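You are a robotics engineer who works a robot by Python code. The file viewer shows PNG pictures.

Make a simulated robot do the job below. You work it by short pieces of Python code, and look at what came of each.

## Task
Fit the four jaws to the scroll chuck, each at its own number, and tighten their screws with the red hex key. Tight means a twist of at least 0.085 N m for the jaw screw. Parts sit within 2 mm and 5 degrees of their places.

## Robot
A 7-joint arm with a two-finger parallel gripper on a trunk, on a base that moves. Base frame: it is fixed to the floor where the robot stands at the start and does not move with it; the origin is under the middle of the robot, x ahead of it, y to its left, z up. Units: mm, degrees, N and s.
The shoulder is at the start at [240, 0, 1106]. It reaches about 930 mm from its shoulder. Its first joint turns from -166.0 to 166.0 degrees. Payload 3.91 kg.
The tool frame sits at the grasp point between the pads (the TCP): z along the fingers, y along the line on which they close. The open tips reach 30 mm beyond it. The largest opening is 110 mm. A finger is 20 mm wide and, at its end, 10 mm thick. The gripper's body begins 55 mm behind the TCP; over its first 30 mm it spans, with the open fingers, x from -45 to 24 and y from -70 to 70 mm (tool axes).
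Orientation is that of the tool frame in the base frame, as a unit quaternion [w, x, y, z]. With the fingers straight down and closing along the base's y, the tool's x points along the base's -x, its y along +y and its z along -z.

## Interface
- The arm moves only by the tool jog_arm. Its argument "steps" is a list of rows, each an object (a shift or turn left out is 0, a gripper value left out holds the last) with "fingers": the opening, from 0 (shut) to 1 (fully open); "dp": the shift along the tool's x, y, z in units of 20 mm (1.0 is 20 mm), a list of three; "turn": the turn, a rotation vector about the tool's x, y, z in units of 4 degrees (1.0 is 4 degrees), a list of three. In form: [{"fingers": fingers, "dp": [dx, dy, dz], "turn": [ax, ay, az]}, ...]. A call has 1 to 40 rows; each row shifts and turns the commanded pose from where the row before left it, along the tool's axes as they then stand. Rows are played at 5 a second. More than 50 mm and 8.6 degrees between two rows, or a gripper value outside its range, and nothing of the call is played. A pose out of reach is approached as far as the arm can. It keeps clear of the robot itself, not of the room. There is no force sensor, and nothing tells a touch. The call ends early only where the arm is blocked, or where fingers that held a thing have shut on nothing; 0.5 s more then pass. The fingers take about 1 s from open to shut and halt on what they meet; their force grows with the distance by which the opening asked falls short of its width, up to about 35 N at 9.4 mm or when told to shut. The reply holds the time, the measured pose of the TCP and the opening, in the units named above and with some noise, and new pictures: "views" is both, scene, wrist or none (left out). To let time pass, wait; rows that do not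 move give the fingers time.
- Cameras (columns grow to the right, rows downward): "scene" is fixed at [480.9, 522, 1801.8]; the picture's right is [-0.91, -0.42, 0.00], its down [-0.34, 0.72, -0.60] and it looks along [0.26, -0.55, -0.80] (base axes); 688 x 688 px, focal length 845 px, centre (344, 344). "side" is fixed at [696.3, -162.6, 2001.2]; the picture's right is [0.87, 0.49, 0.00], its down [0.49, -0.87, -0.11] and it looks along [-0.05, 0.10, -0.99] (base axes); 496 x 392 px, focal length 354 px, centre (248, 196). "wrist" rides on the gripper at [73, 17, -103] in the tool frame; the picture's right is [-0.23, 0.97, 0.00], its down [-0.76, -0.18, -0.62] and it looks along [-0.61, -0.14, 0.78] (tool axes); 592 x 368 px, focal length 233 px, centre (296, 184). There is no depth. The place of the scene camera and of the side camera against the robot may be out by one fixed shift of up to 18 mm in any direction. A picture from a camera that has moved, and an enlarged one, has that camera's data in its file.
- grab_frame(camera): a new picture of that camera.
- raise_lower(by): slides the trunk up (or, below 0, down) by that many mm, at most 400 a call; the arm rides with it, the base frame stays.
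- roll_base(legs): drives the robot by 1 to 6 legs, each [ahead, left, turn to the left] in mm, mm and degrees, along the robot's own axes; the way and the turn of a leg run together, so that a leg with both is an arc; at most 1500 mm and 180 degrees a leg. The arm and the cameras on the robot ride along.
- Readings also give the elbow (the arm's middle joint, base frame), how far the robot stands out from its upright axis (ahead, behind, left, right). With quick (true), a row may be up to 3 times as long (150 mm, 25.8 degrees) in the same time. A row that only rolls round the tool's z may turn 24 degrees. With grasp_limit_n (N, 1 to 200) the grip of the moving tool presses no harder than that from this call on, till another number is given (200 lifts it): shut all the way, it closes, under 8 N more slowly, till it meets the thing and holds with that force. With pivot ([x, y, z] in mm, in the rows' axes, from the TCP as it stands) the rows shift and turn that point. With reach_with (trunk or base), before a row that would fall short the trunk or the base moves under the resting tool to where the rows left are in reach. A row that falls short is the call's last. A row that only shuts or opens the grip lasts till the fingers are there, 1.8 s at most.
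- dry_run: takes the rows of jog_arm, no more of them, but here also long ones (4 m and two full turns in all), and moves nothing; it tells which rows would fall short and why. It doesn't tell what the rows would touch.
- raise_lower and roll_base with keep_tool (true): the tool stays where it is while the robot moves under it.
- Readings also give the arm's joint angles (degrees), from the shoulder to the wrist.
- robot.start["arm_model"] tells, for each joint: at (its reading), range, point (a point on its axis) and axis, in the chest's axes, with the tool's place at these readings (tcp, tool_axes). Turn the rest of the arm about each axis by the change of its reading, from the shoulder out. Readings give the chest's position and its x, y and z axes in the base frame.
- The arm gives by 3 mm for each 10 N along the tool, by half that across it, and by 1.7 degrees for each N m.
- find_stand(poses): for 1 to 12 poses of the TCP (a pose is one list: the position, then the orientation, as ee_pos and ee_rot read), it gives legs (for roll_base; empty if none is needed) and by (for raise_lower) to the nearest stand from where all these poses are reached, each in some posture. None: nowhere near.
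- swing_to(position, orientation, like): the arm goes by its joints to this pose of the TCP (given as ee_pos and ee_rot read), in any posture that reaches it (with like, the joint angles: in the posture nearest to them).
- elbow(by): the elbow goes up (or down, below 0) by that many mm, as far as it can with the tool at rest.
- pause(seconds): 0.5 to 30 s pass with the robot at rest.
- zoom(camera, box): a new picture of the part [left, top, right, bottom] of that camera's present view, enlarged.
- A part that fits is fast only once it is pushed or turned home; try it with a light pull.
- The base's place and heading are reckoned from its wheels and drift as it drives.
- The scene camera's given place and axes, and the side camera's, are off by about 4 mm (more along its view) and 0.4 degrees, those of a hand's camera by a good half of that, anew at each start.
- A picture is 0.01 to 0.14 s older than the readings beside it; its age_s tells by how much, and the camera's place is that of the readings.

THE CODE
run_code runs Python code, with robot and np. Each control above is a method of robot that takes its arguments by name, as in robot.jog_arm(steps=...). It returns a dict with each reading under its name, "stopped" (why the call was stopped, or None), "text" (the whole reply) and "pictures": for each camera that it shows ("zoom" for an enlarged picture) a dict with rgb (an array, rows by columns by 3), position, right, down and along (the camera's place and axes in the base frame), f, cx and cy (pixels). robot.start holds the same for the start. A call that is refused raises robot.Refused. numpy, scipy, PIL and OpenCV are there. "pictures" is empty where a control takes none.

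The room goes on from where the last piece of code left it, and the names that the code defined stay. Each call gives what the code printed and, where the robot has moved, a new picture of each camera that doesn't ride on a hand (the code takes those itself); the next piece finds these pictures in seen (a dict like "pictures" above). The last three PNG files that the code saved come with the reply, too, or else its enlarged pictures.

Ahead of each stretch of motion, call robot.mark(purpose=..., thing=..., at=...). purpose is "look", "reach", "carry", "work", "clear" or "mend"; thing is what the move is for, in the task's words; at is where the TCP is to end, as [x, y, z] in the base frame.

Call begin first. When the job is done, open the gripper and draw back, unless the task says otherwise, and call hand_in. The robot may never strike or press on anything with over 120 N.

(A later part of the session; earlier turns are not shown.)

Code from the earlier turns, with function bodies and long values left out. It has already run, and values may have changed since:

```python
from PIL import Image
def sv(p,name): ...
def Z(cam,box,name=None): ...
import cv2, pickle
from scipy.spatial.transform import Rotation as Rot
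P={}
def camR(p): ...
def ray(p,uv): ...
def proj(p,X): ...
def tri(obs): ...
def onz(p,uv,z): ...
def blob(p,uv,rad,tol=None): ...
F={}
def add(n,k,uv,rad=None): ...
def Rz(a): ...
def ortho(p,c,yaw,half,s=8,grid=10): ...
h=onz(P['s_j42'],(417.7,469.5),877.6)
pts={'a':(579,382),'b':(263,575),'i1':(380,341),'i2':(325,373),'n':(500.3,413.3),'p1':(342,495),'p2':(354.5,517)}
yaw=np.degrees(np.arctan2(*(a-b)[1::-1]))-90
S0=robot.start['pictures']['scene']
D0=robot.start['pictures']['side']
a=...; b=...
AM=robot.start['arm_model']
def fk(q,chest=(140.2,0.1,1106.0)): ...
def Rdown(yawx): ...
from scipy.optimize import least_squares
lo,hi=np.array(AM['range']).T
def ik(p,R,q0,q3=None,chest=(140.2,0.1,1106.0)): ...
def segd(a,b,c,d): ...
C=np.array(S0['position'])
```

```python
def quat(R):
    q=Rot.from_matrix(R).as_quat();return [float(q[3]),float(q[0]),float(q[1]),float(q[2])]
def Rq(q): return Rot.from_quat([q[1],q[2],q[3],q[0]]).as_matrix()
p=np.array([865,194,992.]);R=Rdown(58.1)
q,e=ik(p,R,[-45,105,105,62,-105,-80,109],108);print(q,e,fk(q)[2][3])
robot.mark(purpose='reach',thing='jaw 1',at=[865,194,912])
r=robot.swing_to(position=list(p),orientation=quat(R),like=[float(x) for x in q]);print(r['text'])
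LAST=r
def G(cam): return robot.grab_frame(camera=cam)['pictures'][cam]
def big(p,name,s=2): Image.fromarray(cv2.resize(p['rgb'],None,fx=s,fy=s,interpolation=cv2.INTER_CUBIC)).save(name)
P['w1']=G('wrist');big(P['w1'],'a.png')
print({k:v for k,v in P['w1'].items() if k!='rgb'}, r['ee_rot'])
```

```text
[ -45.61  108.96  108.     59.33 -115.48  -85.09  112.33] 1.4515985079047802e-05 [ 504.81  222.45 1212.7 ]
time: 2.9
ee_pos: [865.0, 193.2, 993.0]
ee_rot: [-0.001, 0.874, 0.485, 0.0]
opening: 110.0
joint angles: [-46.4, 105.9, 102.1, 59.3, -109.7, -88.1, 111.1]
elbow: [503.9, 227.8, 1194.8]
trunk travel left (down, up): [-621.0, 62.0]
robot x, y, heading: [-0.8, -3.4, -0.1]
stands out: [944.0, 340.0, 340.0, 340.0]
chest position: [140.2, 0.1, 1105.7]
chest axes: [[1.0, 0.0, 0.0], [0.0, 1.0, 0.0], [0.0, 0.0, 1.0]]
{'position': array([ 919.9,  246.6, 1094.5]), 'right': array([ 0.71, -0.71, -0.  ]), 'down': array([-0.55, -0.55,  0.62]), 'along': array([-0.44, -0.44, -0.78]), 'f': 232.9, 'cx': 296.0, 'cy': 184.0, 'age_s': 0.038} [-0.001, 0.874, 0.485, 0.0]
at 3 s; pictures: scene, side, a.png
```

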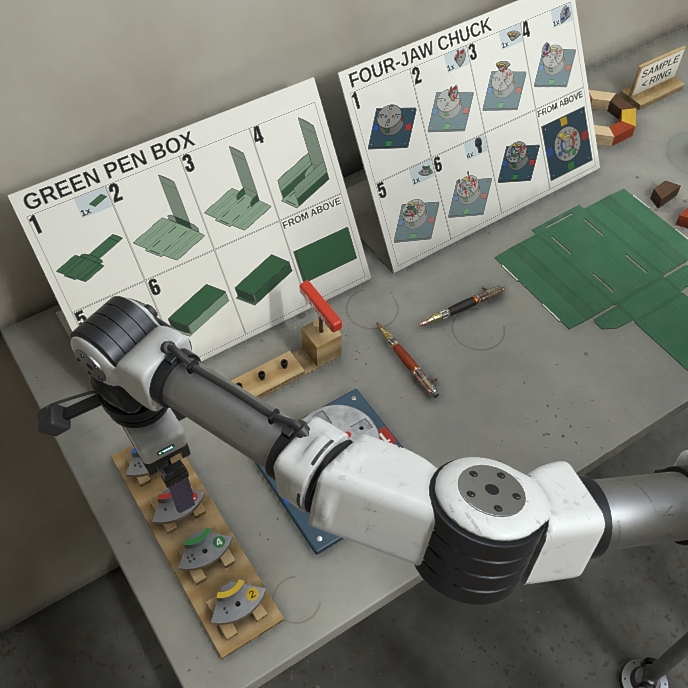

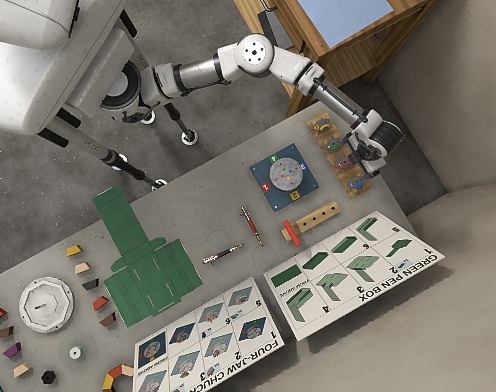

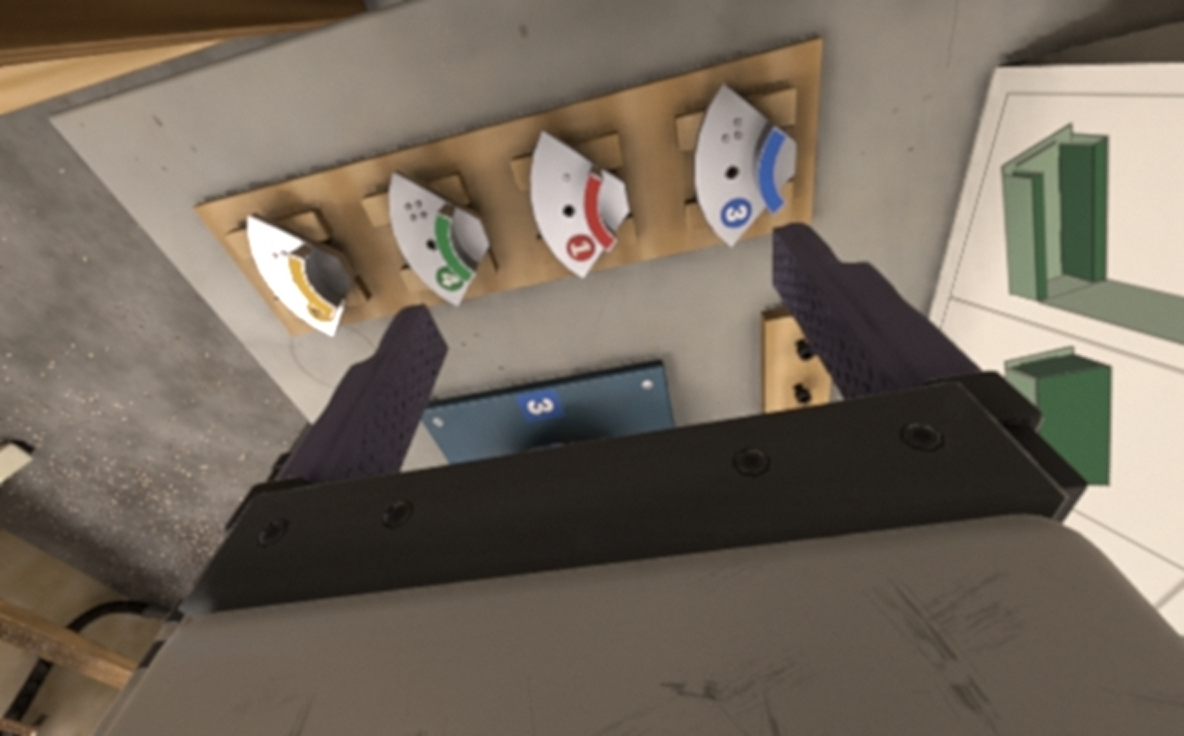

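```python
P['w1a']=Z('wrist',[250,35,420,141]);P['w1b']=Z('wrist',[100,70,270,176]);P['w1c']=Z('wrist',[300,105,470,211]);P['w1d']=Z('wrist',[130,140,300,246])
Image.fromarray(np.vstack([np.hstack([P['w1a']['rgb'],P['w1b']['rgb']]),np.hstack([P['w1c']['rgb'],P['w1d']['rgb']])])).save('a.png')
P['s1']=Z('scene',[110,420,225,535],'b.png')
P['d1']=Z('side',[320,125,402,190]);big(P['d1'],'c.png')
```

```text
at 3 s; pictures: a.png, b.png, c.png
```

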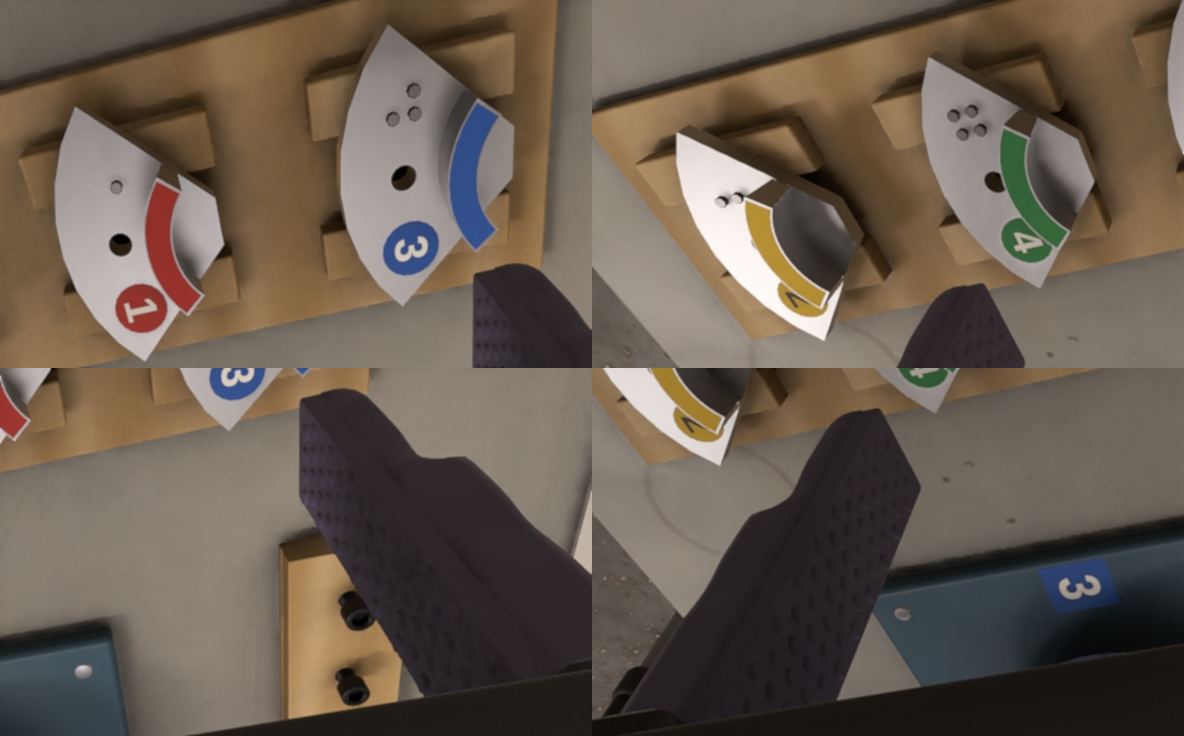

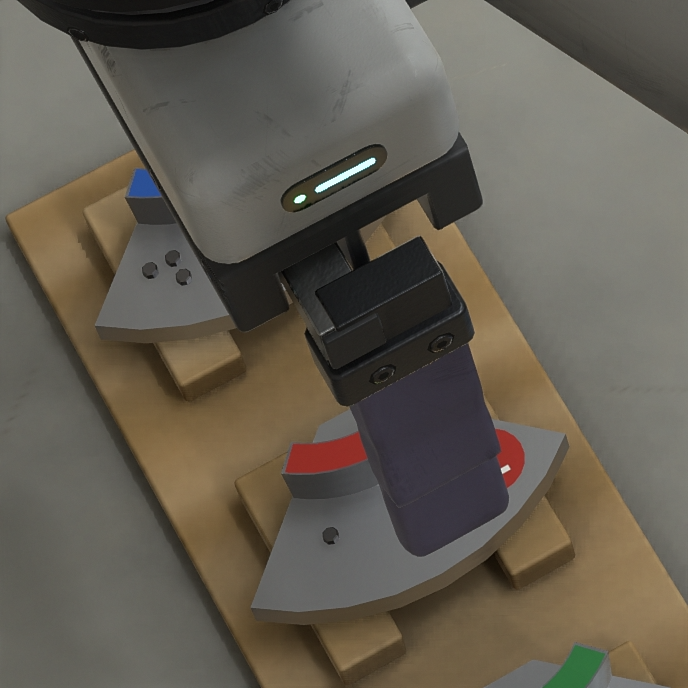

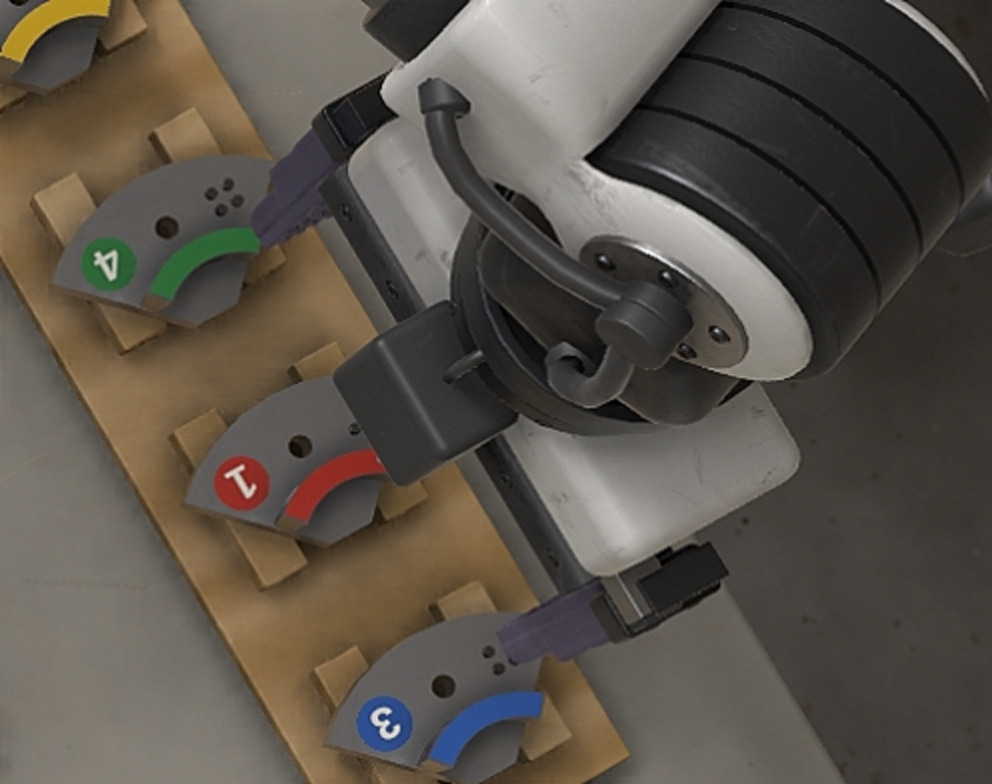

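```python
Rt=Rq(LAST['ee_rot']);pt=np.array(LAST['ee_pos'])
print((P['w1']['position']-pt)@Rt); print(np.round(Rt.T@camR(P['w1']),4).tolist())
Rt0=Rq(robot.start['ee_rot']);print((P['w00']['position']-robot.start['ee_pos'])@Rt0); print(np.round(Rt0.T@camR(P['w00']),4).tolist())
for k,y in (('w1c',55),('w1d',-55)):
    print(k,proj(P[k],np.array([[10,y,30],[-10,y,30]])@Rt.T+pt))
for n,k,uv in [('j1h','w1a',(120.3,244.5)),('j1n','w1a',(141.7,308.3)),('j1b','w1a',(75.5,106.5)),('j1a','w1a',(145.5,361)),('j3h','w1a',(403.8,177.8)),('j3n','w1a',(411,248.5)),('j3b','w1a',(387.3,24.5)),('j3a','w1a',(402.3,306.5)),
 ('j4b','w1b',(929.5-592,56.5)),('j4a','w1b',(1040.5-592,288.5)),('j2b','w1b',(676.5-592,132.5)),('j2a','w1b',(825-592,341.5)),('p23','w1c',(83.5,672-368)),('p34','w1d',(902.7-592,614.5-368)),('s2','w1c',(354.5,694-368)),
 ('j1a','s_j31',(568,404)),('j1b','s_j31',(251,577)),('j3a','s_j31',(404,134)),('j3b','s_j31',(95,295.5)),('j4a','s_j42',(386.5,86.5)),('j4b','s_j42',(78.5,265)),
 ('s0','s_scr',(551.5,191)),('s1','s_scr',(417,260.5)),('s2','s_scr',(279.5,331)),('s3','s_scr',(139,403.5)),('s0','d_key',(224,205.5)),('s1','d_key',(281,173.5)),('s2','d_key',(338,141.5)),('s3','d_key',(394.5,109.5))]:
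    add(n,k,uv)
for n in F:
    ws=[k for k in F[n] if k.startswith('w1')]
    if ws and len(F[n])>=3:
        X,e=tri([(P[k],v) for k,v in F[n].items() if k[0]!='w']);print(n,X,onz(P[ws[0]],F[n][ws[0]],X[2])-X)
```

```text
[  74.46   18.15 -101.46]
[[-0.2282, -0.7612, -0.6071], [0.9736, -0.1786, -0.1421], [-0.0002, -0.6235, 0.7818]]
[  71.8   16.6 -104. ]
[[-0.2257, -0.7625, -0.6063], [0.9742, -0.1762, -0.141], [0.0007, -0.6225, 0.7826]]
w1c [[286.11  40.71]
 [286.51 142.49]]
w1d [[277.04  47.48]
 [321.64 130.11]]
p23 [805.23  80.11 869.44] [2.43 5.45 0.  ]
p34 [684.3  155.51 868.06] [-0.35  5.24  0.  ]
j3h [916.85 154.24 879.87] [3.46 6.08 0.  ]
j1h [853.84 193.46 879.3 ] [2.96 6.11 0.  ]
j3n [907.95 137.62 879.6 ] [3.24 5.98 0.  ]
j1n [844.78 176.98 879.36] [3.05 5.94 0.  ]
j2a [710.19 238.56 877.79] [-0.02  5.83  0.  ]
j2b [746.64 297.74 878.31] [1.2 7.  0. ]
s2 [871.86  13.13 883.66] [3.38 7.61 0.  ]
at 3 s; pictures: none, as the robot has not moved
```

```python
import time
for i in range(3):
    r=robot.grab_frame(camera='wrist');print(r['pictures']['wrist']['position'],r.get('ee_pos'),r.get('time'),list(r.keys()))
for i in range(4):
    r=robot.pause(seconds=0.5);print(r['time'],r['ee_pos'],r['ee_rot'],r['joint angles'],r['chest position'],G('wrist')['position'],fk(r['joint angles'],r['chest position'])[0])
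P['w1e']=Z('wrist',[360,100,459,161]);P['w1f']=Z('wrist',[160,140,259,201])
Image.fromarray((255*(np.hstack([P['w1e']['rgb'],P['w1f']['rgb']])/255.)**.6).astype(np.uint8)).save('a.png')
```

```text
[ 919.9  246.6 1094.5] None None ['stopped', 'text', 'taken', 'pictures']
[ 919.9  246.6 1094.5] None None ['stopped', 'text', 'taken', 'pictures']
[ 919.9  246.6 1094.5] None None ['stopped', 'text', 'taken', 'pictures']
3.4 [864.8, 193.4, 993.2] [-0.001, 0.874, 0.486, 0.0] [-46.5, 105.9, 102.0, 59.5, -109.6, -88.1, 110.9] [140.2, 0.1, 1105.7] [ 918.9  247.8 1094. ] [864.88 193.44 992.25]
3.9 [864.7, 193.4, 993.2] [-0.001, 0.874, 0.486, 0.0] [-46.6, 105.9, 102.0, 59.5, -109.6, -88.1, 110.9] [140.2, 0.1, 1105.7] [ 918.8  247.8 1093.9] [864.54 194.53 992.25]
4.4 [864.7, 193.4, 993.1] [-0.001, 0.874, 0.486, 0.0] [-46.6, 105.9, 102.0, 59.5, -109.6, -88.1, 110.9] [140.2, 0.1, 1105.7] [ 918.8  247.8 1093.9] [864.54 194.53 992.25]
4.9 [864.7, 193.4, 993.2] [-0.001, 0.874, 0.486, 0.0] [-46.6, 105.9, 102.0, 59.5, -109.6, -88.1, 110.9] [140.2, 0.1, 1105.7] [ 918.8  247.8 1093.9] [864.54 194.53 992.25]
at 5 s; pictures: scene, side, a.png
```

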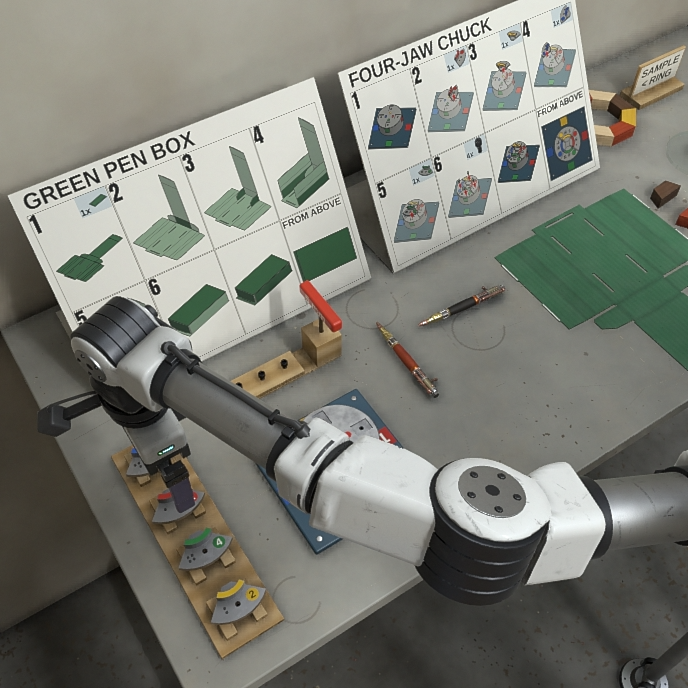

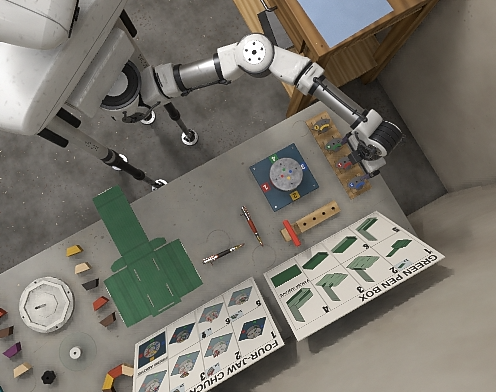

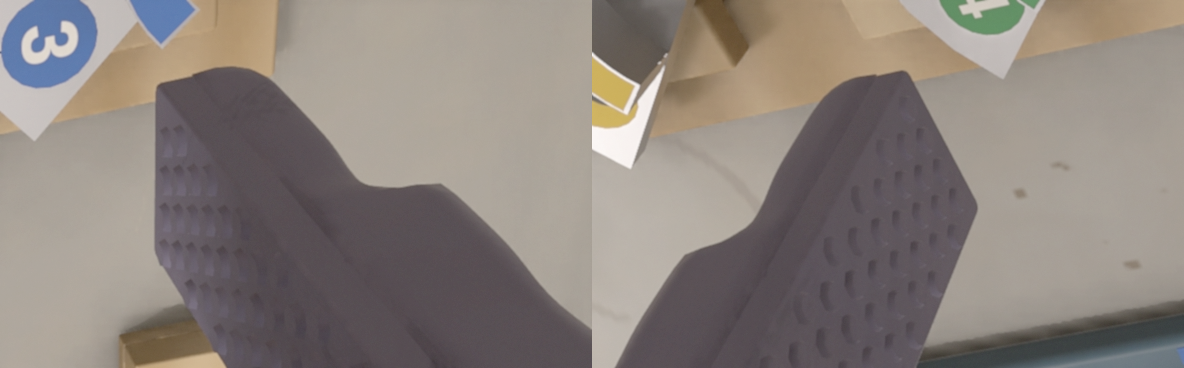

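```python
from scipy.ndimage import map_coordinates, gaussian_filter1d
def TT(R=np.eye(3),p=(0,0,0)):
    T=np.eye(4);T[:3,:3]=R;T[:3,3]=p;return T
def dT(v): return TT(Rot.from_rotvec(np.radians(v[3:6])).as_matrix(),v[:3])
def ap(T,X): return np.asarray(X,float)@T[:3,:3].T+T[:3,3]
inv=np.linalg.inv
def camT(p): return TT(camR(p),p['position'])
def pc(p,q): return np.stack([p['cx']+p['f']*q[...,0]/q[...,2],p['cy']+p['f']*q[...,1]/q[...,2]],-1)
def arc(c,r,a0=0,a1=360,n=24):
    a=np.radians(a0+(a1-a0)*(np.arange(n)+.5)/n)
    return np.c_[c[0]+r*np.cos(a),c[1]+r*np.sin(a),c[2]+0*a,-np.sin(a),np.cos(a),0*a]
def line(a,b,n=10,m=0.08):
    a=np.array(a,float);b=np.array(b,float);s=np.linspace(m,1-m,n)[:,None]
    return np.c_[a+(b-a)*s,np.tile((b-a)/np.linalg.norm(b-a),(n,1))]
JS=dict(hx=34.6,hr=3.2,cx=36.5,cy=34.85,ix=7.8,iy=6.1,nx=33.6,ny=18.9,nr=7.4,H=12.,r0=19.8,r1=26.3,an=41.)
def pol(r,a,z): return [r*np.cos(np.radians(a)),r*np.sin(np.radians(a)),z]
def jawmodel(s=None):
    s=s or JS;L=[arc([s['hx'],0,0],s['hr'],n=20),arc([s['nx'],s['ny'],0.05],s['nr'],n=32)]
    Ro=np.hypot(s['cx'],s['cy']);A=np.degrees(np.arctan2(s['cy'],s['cx']));aa=np.linspace(-A,A,9)
    for i in range(8):L.append(line(pol(Ro,aa[i],0),pol(Ro,aa[i+1],0),5,.1))
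    for g in(1,-1):
        L+=[line([s['ix'],g*s['iy'],0],[s['ix']+5.5,g*(s['iy']+5.5),0],4,.15),line([s['cx']-15.5,g*(s['cy']-15.5),0],[s['cx'],g*s['cy'],0],14),line(pol(s['r0'],g*s['an'],s['H']),pol(s['r1'],g*s['an'],s['H']),5,.15)]
    L+=[line([s['ix'],-s['iy'],0],[s['ix'],s['iy'],0],6),arc([0,0,s['H']],s['r0'],-39,39,20),arc([0,0,s['H']],s['r1'],-39,39,24)]
    M=np.vstack(L);return np.c_[M,(M[:,2]>0.01)*1.]   # last col: 1 = chroma edge
def in_jaw(X):
    r=np.hypot(X[...,0],X[...,1]);w=np.abs(X[...,1])<X[...,0]-1.2
    return w&(r>19.0)&(r<27.0)&(X[...,2]<JS['H']-.1)&(X[...,2]>-6)|w&(r<50.3)&(X[...,0]>7.8)&(X[...,2]<-.1)&(X[...,2]>-6)
def visible(Xc,solids):
    t=np.r_[np.arange(.8,30,.6),np.arange(30,110,1.5)]
    u=Xc/np.linalg.norm(Xc,axis=1)[:,None];S=Xc[:,None]-u[:,None]*t[None,:,None]
    v=np.ones(len(Xc),bool)
    for fn,T in solids: v&=~fn(ap(inv(T),S)).any(1)
    return v
def find_edges(p,M,Tco,solids,w,thr=4):
    Xc=ap(Tco,M[:,:3]);uv=pc(p,Xc);t=pc(p,ap(Tco,M[:,:3]+.01*M[:,3:6]))-uv;t/=np.linalg.norm(t,axis=1)[:,None];n=np.c_[-t[:,1],t[:,0]]
    h,wd=p['rgb'].shape[:2]
    ok=visible(Xc,solids)&(uv[:,0]>w+3)&(uv[:,0]<wd-w-3)&(uv[:,1]>w+3)&(uv[:,1]<h-w-3)
    s=np.arange(-w-2,w+2.01,.25);im=p['rgb'].astype(np.float32);prof=0
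    for k in(-1.5,0,1.5):
        Q=uv[:,None]+n[:,None]*s[None,:,None]+t[:,None]*k-.5
        prof=prof+np.stack([map_coordinates(im[...,c],[Q[...,1],Q[...,0]],order=1,mode='nearest') for c in range(3)],-1)/3
    ch=M[:,6]==1;prof[ch]-=prof[ch].mean(-1,keepdims=True)
    g=np.linalg.norm(gaussian_filter1d(prof,3,axis=1,order=1),axis=2)*4
    gw=g*np.exp(-.5*(s/(w*1.0))**2);gw[:,np.abs(s)>w]=0
    pk=np.zeros_like(g,bool);pk[:,1:-1]=(g[:,1:-1]>=g[:,:-2])&(g[:,1:-1]>g[:,2:]);gw*=pk
    i=np.clip(gw.argmax(1),1,len(s)-2);j=np.arange(len(i));a,b,c=g[j,i-1],g[j,i],g[j,i+1]
    d=s[i]+.25*np.clip(.5*(a-c)/(a-2*b+c-1e-9),-1,1);ok&=(gw.max(1)>0)&(b>thr)
    return np.where(ok)[0],(uv+n*d[:,None])[ok],n[ok]
def eres(p,M,Tco,E): return ((pc(p,ap(Tco,M[E[0],:3]))-E[1])*E[2]).sum(1)
def fit_obj(views,M,T0,free=(0,1,2,3,4,5),selfs=None,solids=(),ws=(10,6,3,2),prior=None):
    # views: list of (picture, T_frame<-cam); T0 frame<-object; solids in frame
    T=T0.copy();free=list(free)
    for w in ws:
        Es=[find_edges(p,M,inv(C)@T,([(selfs,inv(C)@T)] if selfs else [])+[(f,inv(C)@S) for f,S in solids],w) for p,C in views]
        def mk(x): v=np.zeros(6);v[free]=x;return T@dT(v)
        def f(x):
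            r=[eres(p,M,inv(C)@mk(x),E) for (p,C),E in zip(views,Es)]+[1e-3*x]
            return np.concatenate(r)
        s=least_squares(f,np.zeros(len(free)),loss='soft_l1' if w>5 else 'cauchy',f_scale=max(.5,w/5));T=mk(s.x)
    return T,(len(s.fun),round(float(np.median(np.abs(s.fun))),2),int((np.abs(s.fun)<1).sum()))
def overlay(p,items,s=2,gam=1):
    im=cv2.resize((255*(p['rgb']/255.)**gam).astype(np.uint8),None,fx=s,fy=s,interpolation=cv2.INTER_CUBIC)
    for k,Xc in enumerate(items):
        for u in pc(p,Xc):
            if np.all(np.abs(u)<3000): cv2.circle(im,(int((u[0]*s-.5)*16),int((u[1]*s-.5)*16)),20,[(0,255,0),(255,0,255),(0,255,255),(255,128,0)][k%4],-1,cv2.LINE_AA,4)
    return im
def desc(T): 
    return f"p={T[:3,3]} yaw={np.degrees(np.arctan2(T[1,0],T[0,0]))%360:.2f} ztilt={np.degrees(T[:2,2])}"
JM=jawmodel();TJ={}
for j,ks in ((1,('s_j31','d_j13')),(3,('s_j31','d_j13')),(2,('s_j42','d_j24')),(4,('s_j42','d_j24'))):
    X,_=tri([(P[k],F[f'j{j}h'][k]) for k in ks]);T0=TT(Rz(148.1),X-Rz(148.1)@[34.6,0,0])
    TJ[j],e=fit_obj([(P[ks[0]],camT(P[ks[0]]))],JM,T0,(0,1,5),in_jaw);print(j,desc(TJ[j]),e)
TW={}
for j,k,off in((1,'w1a',(3,6,0)),(3,'w1a',(3.4,6,0)),(4,'w1b',(2,6,0)),(2,'w1b',(.6,6.4,0))):
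    T0=TJ[j].copy();T0[:3,3]+=off
    TW[j],e=fit_obj([(P[k],camT(P[k]))],JM,T0,(0,1,2,5),in_jaw);print(j,desc(TW[j]),e)
Image.fromarray(overlay(P['w1a'],[ap(inv(camT(P['w1a']))@TW[j],JM[:,:3]) for j in(1,3)])).save('a.png')
Image.fromarray(overlay(P['s_j31'],[ap(inv(camT(P['s_j31']))@TJ[j],JM[:,:3]) for j in(1,3)])).save('b.png')
```

```text
1 p=[882.85 175.22 879.3 ] yaw=148.12 ztilt=[0. 0.] (187, 0.25, 179)
3 p=[945.78 135.89 879.87] yaw=148.11 ztilt=[0. 0.] (186, 0.2, 183)
2 p=[759.47 248.89 877.54] yaw=148.16 ztilt=[0. 0.] (187, 0.4, 160)
4 p=[824.24 210.92 878.4 ] yaw=148.11 ztilt=[0. 0.] (188, 0.3, 172)
1 p=[886.82 181.74 881.68] yaw=148.13 ztilt=[0. 0.] (168, 0.43, 120)
3 p=[949.57 142.5  881.14] yaw=148.06 ztilt=[0. 0.] (177, 0.27, 143)
4 p=[828.22 217.33 881.73] yaw=148.21 ztilt=[0. 0.] (139, 0.17, 115)
2 p=[763.91 254.96 882.33] yaw=148.18 ztilt=[0. 0.] (116, 0.12, 98)
at 5 s; pictures: a.png, b.png
```

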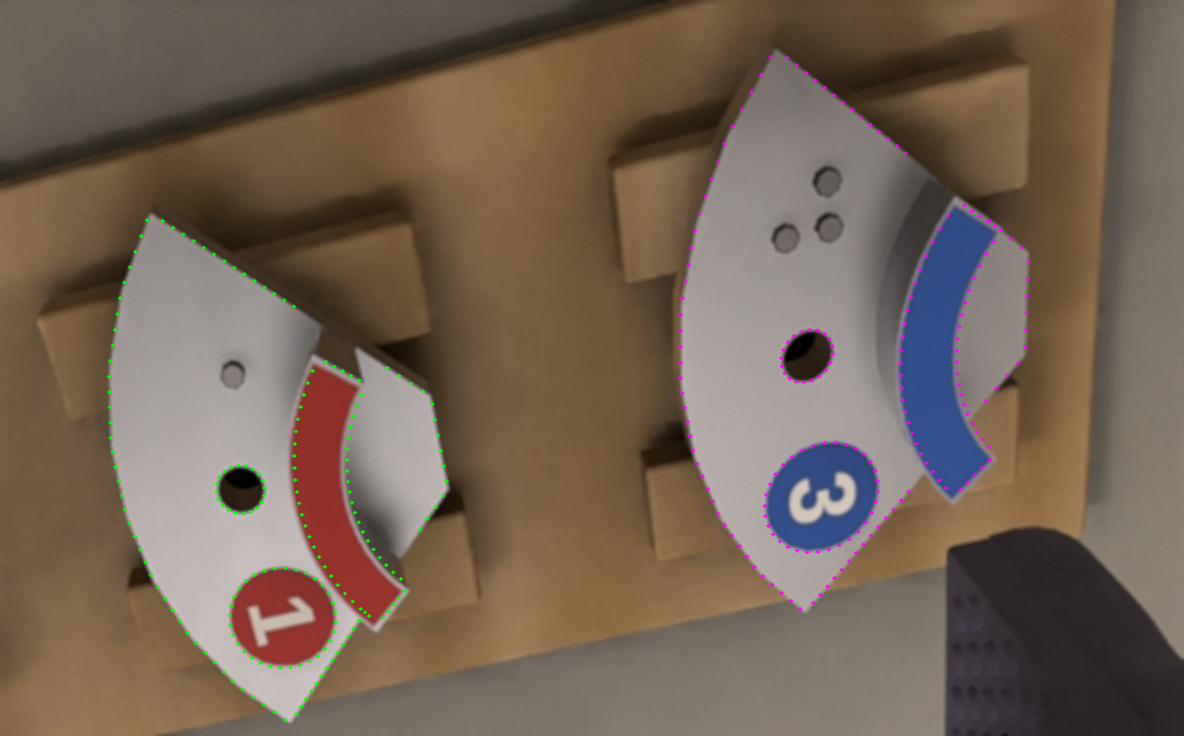

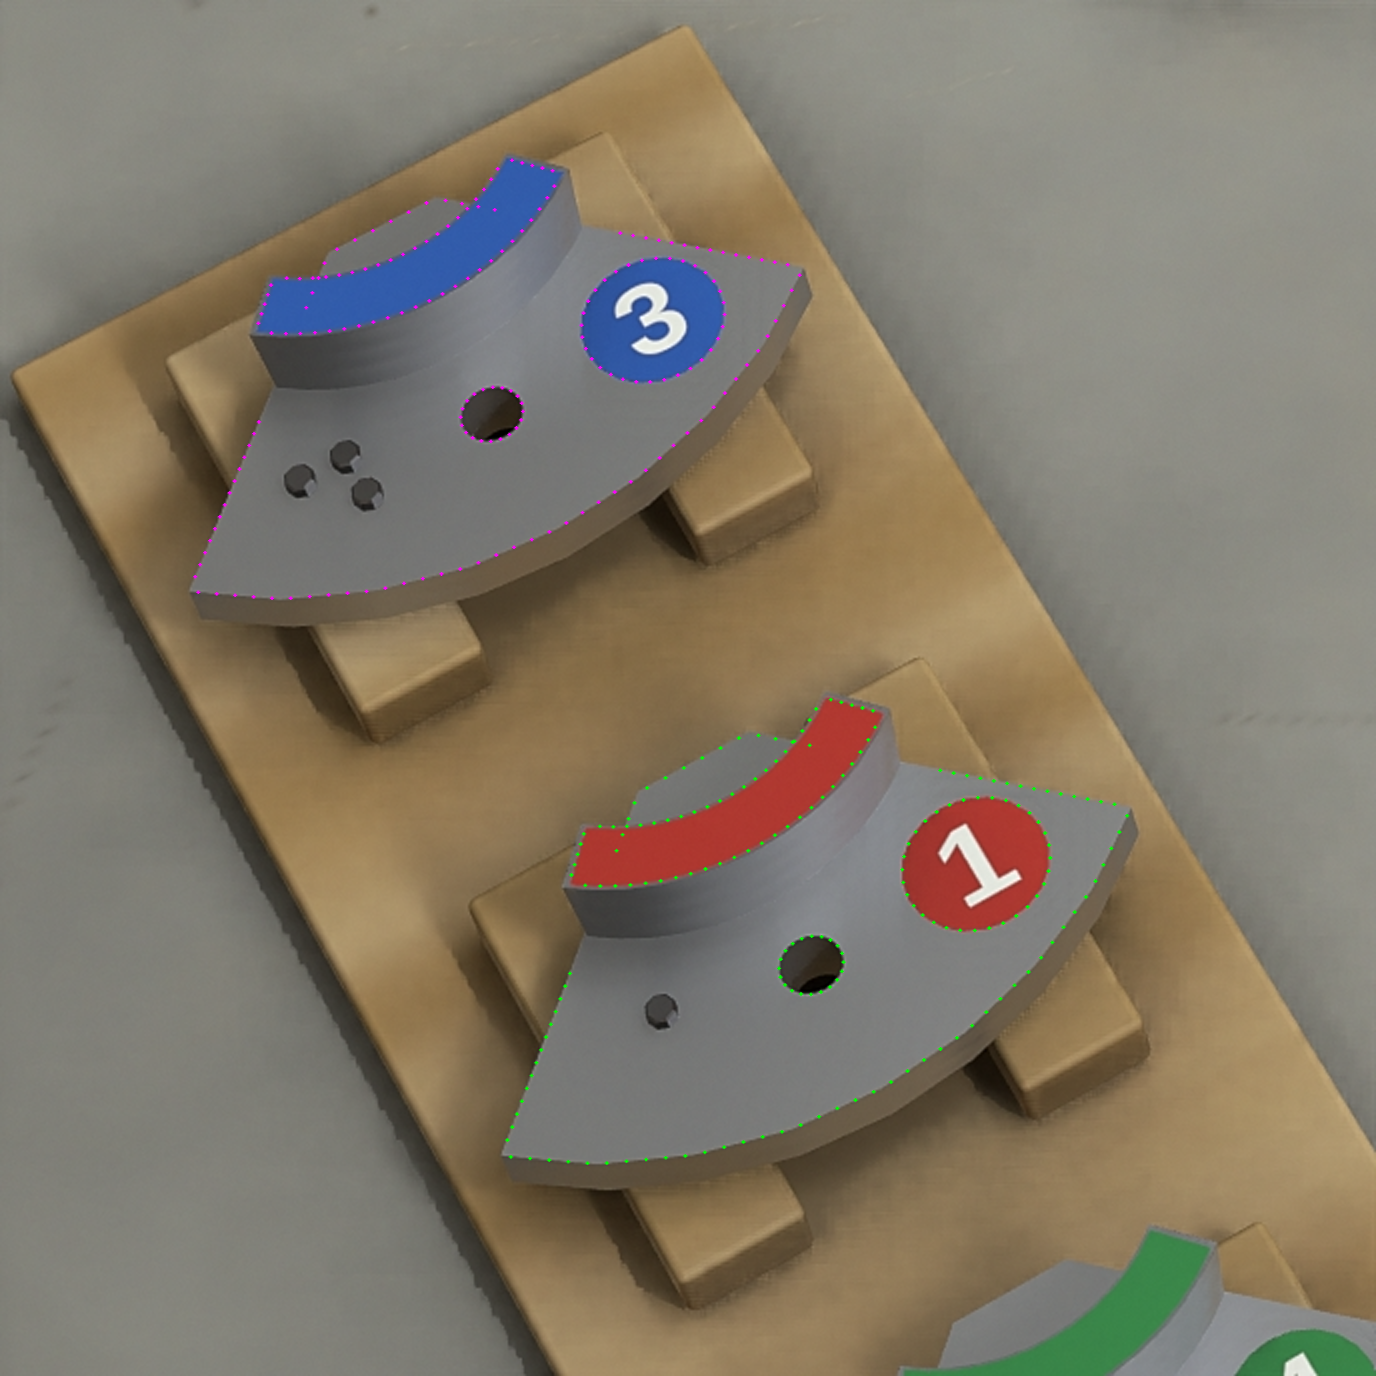

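```python
CS=dict(dr=14.9,drad=4.5,p0=23.6,p1=45.8,pw=8.15,R=50.1,hr=2.9,hz=-3.)
def chuckmodel(s=None,hx=None):
    s=s or CS;hx=hx or JS['hx'];L=[]
    for k in range(4):
        A=np.vstack([np.c_[arc([s['dr'],0,.05],s['drad'],n=20),np.ones(20)],np.c_[np.vstack([arc([hx,0,s['hz']],s['hr'],n=16),line([s['p0'],-s['pw'],0],[s['p0'],s['pw'],0],7),line([s['p1'],-s['pw'],0],[s['p1'],s['pw'],0],7),line([s['p0'],s['pw'],0],[s['p1'],s['pw'],0],9),line([s['p0'],-s['pw'],0],[s['p1'],-s['pw'],0],9),arc([0,0,0],s['R'],-45,45,24)]),np.zeros(72)]])
        A[:,:3]=A[:,:3]@Rz(90*k).T;A[:,3:6]=A[:,3:6]@Rz(90*k).T;L.append(A)
    return np.vstack(L)
jk=[k for k in JS];ck=[k for k in CS]
obs=[('s_j31',1),('s_j31',3),('s_j42',2),('s_j42',4),('d_j13',1),('d_j13',3),('d_j24',2),('d_j24',4),('w1a',1),('w1a',3),('w1b',2),('w1b',4),('s_chuck',0),('d_chuck',0)]
TC=TT(Rz(148.1),[707.2,57.4,927.4]);loc={}
for k,j in obs:
    T0=TC if j==0 else (TW[j] if k[0]=='w' else TJ[j])
    T,e=fit_obj([(P[k],camT(P[k]))],JM if j else chuckmodel(),T0,(0,1,5),in_jaw if j else None,ws=(6,3,2));loc[k,j]=inv(camT(P[k]))@T
def unpack(x):
    sh=x[:3];C={'s':TT(p=sh)@camT(S0)@dT(x[3:9]),'d':TT(p=sh)@camT(D0)@dT(x[9:15]),'w':camT(P['w1'])@dT(x[15:21])}
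    O={j:TT(Rz(x[21+3*j-1]),[x[21+3*j-3],x[21+3*j-2],x[33]]) for j in(1,2,3,4)};O[0]=TT(Rz(x[37]),x[34:37])
    return C,O,dict(zip(jk,x[38:38+len(jk)])),dict(zip(ck,x[38+len(jk):]))
x=np.r_[3,6,2,np.zeros(18),np.concatenate([[*TW[j][:2,3],148.1] for j in(1,2,3,4)]),881.5,711,63,930,148.1,[JS[k] for k in jk],[CS[k] for k in ck]]
for it in range(3):
    Es={(k,j):find_edges(P[k],jawmodel() if j else chuckmodel(),loc[k,j],[(in_jaw,loc[k,j])] if j else [],3 if it==0 else 2) for k,j in obs}
    def f(x):
        C,O,js,cs=unpack(x);jm=jawmodel(js);cm=chuckmodel(cs,js['hx'])
        r=np.concatenate([eres(P[k],jm if j else cm,inv(C[k[0]])@O[j],Es[k,j]) for k,j in obs])/.4
        r=np.sign(r)*np.sqrt(np.log1p(r*r))
        return np.r_[r,x[:21]/np.r_[[10]*3,[3,3,5,.3,.3,.3]*2,2,2,3,.2,.2,.2]]
    s=least_squares(f,x,x_scale='jac');x=s.x;C,O,JS,CS=unpack(x)
    loc={(k,j):inv(C[k[0]])@O[j] for k,j in obs};print(s.cost,len(s.fun),np.median(np.abs(s.fun))*.4)
print(x[:3],x[3:9],x[9:15],x[15:21]);print({k:round(v,2) for k,v in JS.items()},{k:round(v,2) for k,v in CS.items()})
for j in O:print(j,desc(O[j]))
JM=jawmodel();CM=chuckmodel();CAM=C
# wrist mount
MW0=TT((Rt.T@camR(P['w1e'])+Rt0.T@camR(P['w00']))/2,[73,17,-103]);u,_,vt=np.linalg.svd(MW0[:3,:3]);MW0[:3,:3]=u@vt
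def fingmodel(o,w=9.7,sides=(1,-1)):
    L=[]
    for g in sides:
        y=g*o/2;L+=[line([-w,y,8],[-w,y,29],16),line([-w,y,30],[w,y,30],16),line([w,y+g*.6,30],[w,y+g*2.6,30],6)]
    M=np.vstack(L);return np.c_[M,np.zeros(len(M))]
for w in (9.4,9.7,10):
    T,e=fit_obj([(P['w1e'],MW0),(P['w1f'],MW0)],fingmodel(110,w),TT(p=[1,2.5,2]),(0,1,2),ws=(14,8,4,3));print(w,desc(T),e)
Image.fromarray(np.hstack([overlay(P[k],[ap(inv(MW0)@T,fingmodel(110,w)[:,:3])],2,.6)[:,100:900] for k in('w1e','w1f')])).save('a.png')
```

```text
330.85497560067245 2865 0.11200357234053043
361.878218251689 2924 0.11572145631297676
359.287133233655 2923 0.1159866138775763
[ 2.92  1.33 10.45] [-0.06 -1.3  -0.34 -0.48 -0.06 -0.14] [ 0.3  -0.94  0.13  0.06 -0.08  0.17] [ 0.21 -0.38  0.17 -0.04  0.09  0.05]
{'hx': np.float64(34.93), 'hr': np.float64(3.13), 'cx': np.float64(36.88), 'cy': np.float64(35.22), 'ix': np.float64(7.91), 'iy': np.float64(6.26), 'nx': np.float64(33.95), 'ny': np.float64(18.99), 'nr': np.float64(7.39), 'H': np.float64(13.19), 'r0': np.float64(20.8), 'r1': np.float64(27.13), 'an': np.float64(39.87)} {'dr': np.float64(14.98), 'drad': np.float64(4.5), 'p0': np.float64(23.69), 'p1': np.float64(46.18), 'pw': np.float64(8.27), 'R': np.float64(50.39), 'hr': np.float64(2.87), 'hz': np.float64(-2.97)}
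1 p=[886.83 180.55 878.76] yaw=148.11 ztilt=[0. 0.]
2 p=[761.97 254.7  878.76] yaw=148.11 ztilt=[0. 0.]
3 p=[950.41 141.03 878.76] yaw=148.12 ztilt=[0. 0.]
4 p=[827.49 216.53 878.76] yaw=148.12 ztilt=[0. 0.]
0 p=[708.96  61.87 928.84] yaw=148.14 ztilt=[0. 0.]
9.4 p=[-0.09  1.61 -0.78] yaw=0.00 ztilt=[0. 0.] (73, 0.41, 51)
9.7 p=[ 0.03  1.61 -0.76] yaw=0.00 ztilt=[0. 0.] (73, 0.55, 49)
10 p=[ 0.34  1.76 -0.16] yaw=0.00 ztilt=[0. 0.] (51, 0.15, 50)
at 5 s; pictures: a.png
```

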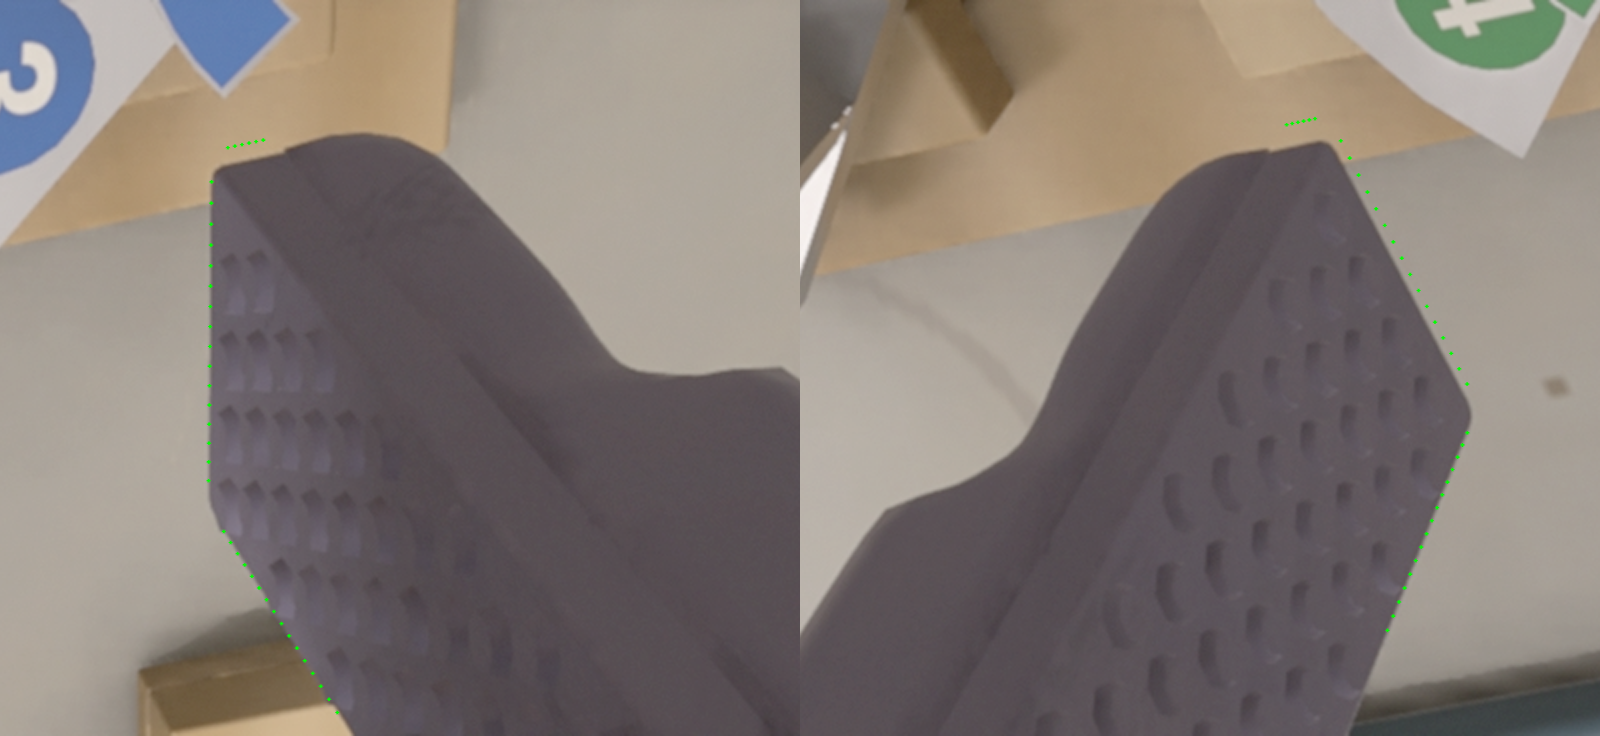

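```python
from scipy.spatial.transform import Slerp
CMD=TT(Rdown(58.1),[865,194,992.]);FING=1.0;LOG=[]
def rows_for(Ts,fs=None,start=None):
    A=CMD if start is None else start;rows=[]
    for i,T in enumerate(Ts):
        D=inv(A)@T;row={'dp':[float(v) for v in D[:3,3]/20],'turn':[float(v) for v in np.degrees(Rot.from_matrix(D[:3,:3]).as_rotvec())/4]}
        if fs is not None and fs[i] is not None: row['fingers']=float(np.clip(fs[i],0,1))
        rows.append(row);A=T
    return rows
def play(Ts,fs=None,quiet=False,**kw):
    global CMD,LAST
    rows=rows_for(Ts,fs);r=robot.jog_arm(steps=rows,**kw);LAST=r;CMD=Ts[-1].copy()
    LOG.append((CMD.copy(),r))
    if r['stopped'] or 'short' in r['text']: print('!!!',r['text'])
    if not quiet: st(r)
    if r['stopped']: raise RuntimeError(r['stopped'])
    return r
def st(r): print('t',r['time'],'cmd',CMD[:3,3],'ee-cmd',r['ee_pos']-CMD[:3,3],'fk-cmd',fk(r['joint angles'],r['chest position'])[0]-CMD[:3,3],'drot',np.degrees(Rot.from_matrix(Rq(r['ee_rot'])@CMD[:3,:3].T).as_rotvec()),'open',r['opening'],'q',r['joint angles'],'chest',r['chest position'][2])
def yawof(T): return np.degrees(np.arctan2(T[1,0],T[0,0]))
def path(pts,dyaw=0,v=30,blend=25,yr=(0,1),R=None,nmin=1):
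    # flowing path of the TCP through pts, corners rounded; yaw change spread over the part yr of the way
    W=[CMD[:3,3]]+[np.array(p,float) for p in pts];Q=[W[0]]
    for i in range(1,len(W)-1):
        a,b,c=W[i-1:i+2];la,lc=np.linalg.norm(b-a),np.linalg.norm(c-b)
        A=b+(a-b)/la*min(blend,la*.5);Cc=b+(c-b)/lc*min(blend,lc*.5)
        for t in np.linspace(0,1,12):Q.append((1-t)**2*A+2*t*(1-t)*b+t*t*Cc)
    Q.append(W[-1]);Q=np.array(Q);s=np.r_[0,np.cumsum(np.linalg.norm(np.diff(Q,axis=0),axis=1))]+np.arange(len(Q))*1e-9
    R0=CMD[:3,:3];ex=np.zeros(3) if R is None else Rot.from_matrix((Rz(dyaw)@R0).T@R).as_rotvec()
    n=max(nmin,int(np.ceil(1.3*s[-1]/v)))
    while True:
        t=np.arange(0,n+1)/n;u=.4*t+.6*(3*t*t-2*t**3);w=np.clip((u-yr[0])/(yr[1]-yr[0]),0,1)
        if np.diff(w).max()*(abs(dyaw)+np.degrees(np.linalg.norm(ex)))<8.4:break
        n+=1
    return [TT(Rz(dyaw*wi)@R0@Rot.from_rotvec(ex*wi).as_matrix(),[np.interp(ui*s[-1],s,Q[:,k]) for k in range(3)]) for ui,wi in zip(u[1:],w[1:])]
def go(pts,dyaw=0,opening=None,quiet=False,limit=None,**kw):
    Ts=path(pts,dyaw,**kw);ex={} if limit is None else {'grasp_limit_n':limit}
    return play(Ts,None if opening is None else [opening/110]*len(Ts),quiet,**ex)
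def rest(t=.5):
    global LAST
    LAST=robot.pause(seconds=t);st(LAST);return LAST
go([[864.2,193.8,932]],opening=24,v=14);print(LAST['text'])
rest()
P['w2']=G('wrist');P['w2a']=Z('wrist',[190,65,390,189]);P['w2b']=Z('wrist',[250,115,349,176]);P['w2c']=Z('wrist',[320,55,490,161]);P['w2d']=Z('wrist',[60,100,260,224])
big(P['w2a'],'a.png');Image.fromarray(overlay(P['w2b'],[],2,.6)).save('b.png')
P['s2']=Z('scene',[120,445,235,560],'c.png')
```

```text
t 6.4 cmd [864.2 193.8 932. ] ee-cmd [-0.9 -0.7 -0.3] fk-cmd [ 0.2  -1.67 -0.31] drot [-0.06  0.1   0.05] open 24.2 q [-47.0, 101.5, 104.2, 61.8, -107.0, -83.3, 109.6] chest 1105.5
time: 6.4
ee_pos: [863.3, 193.1, 931.7]
ee_rot: [0.0, 0.874, 0.486, -0.001]
opening: 24.2
joint angles: [-47.0, 101.5, 104.2, 61.8, -107.0, -83.3, 109.6]
elbow: [509.0, 236.6, 1167.8]
joints allow a turn about the tool's z of: [60.0, -290.0]
trunk travel left (down, up): [-621.0, 62.0]
robot x, y, heading: [-0.8, -3.4, -0.1]
stands out: [943.0, 340.0, 340.0, 340.0]
chest position: [140.3, 0.1, 1105.5]
chest axes: [[1.0, 0.0, -0.0001], [0.0, 1.0, 0.0], [0.0001, 0.0, 1.0]]
t 6.9 cmd [864.2 193.8 932. ] ee-cmd [-1.  -0.5 -0.1] fk-cmd [-0.16 -0.24 -0.21] drot [-0.06  0.1   0.05] open 24.2 q [-47.1, 101.5, 104.2, 61.8, -106.9, -83.3, 109.6] chest 1105.6
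at 7 s; pictures: scene, side, a.png, b.png, c.png
```

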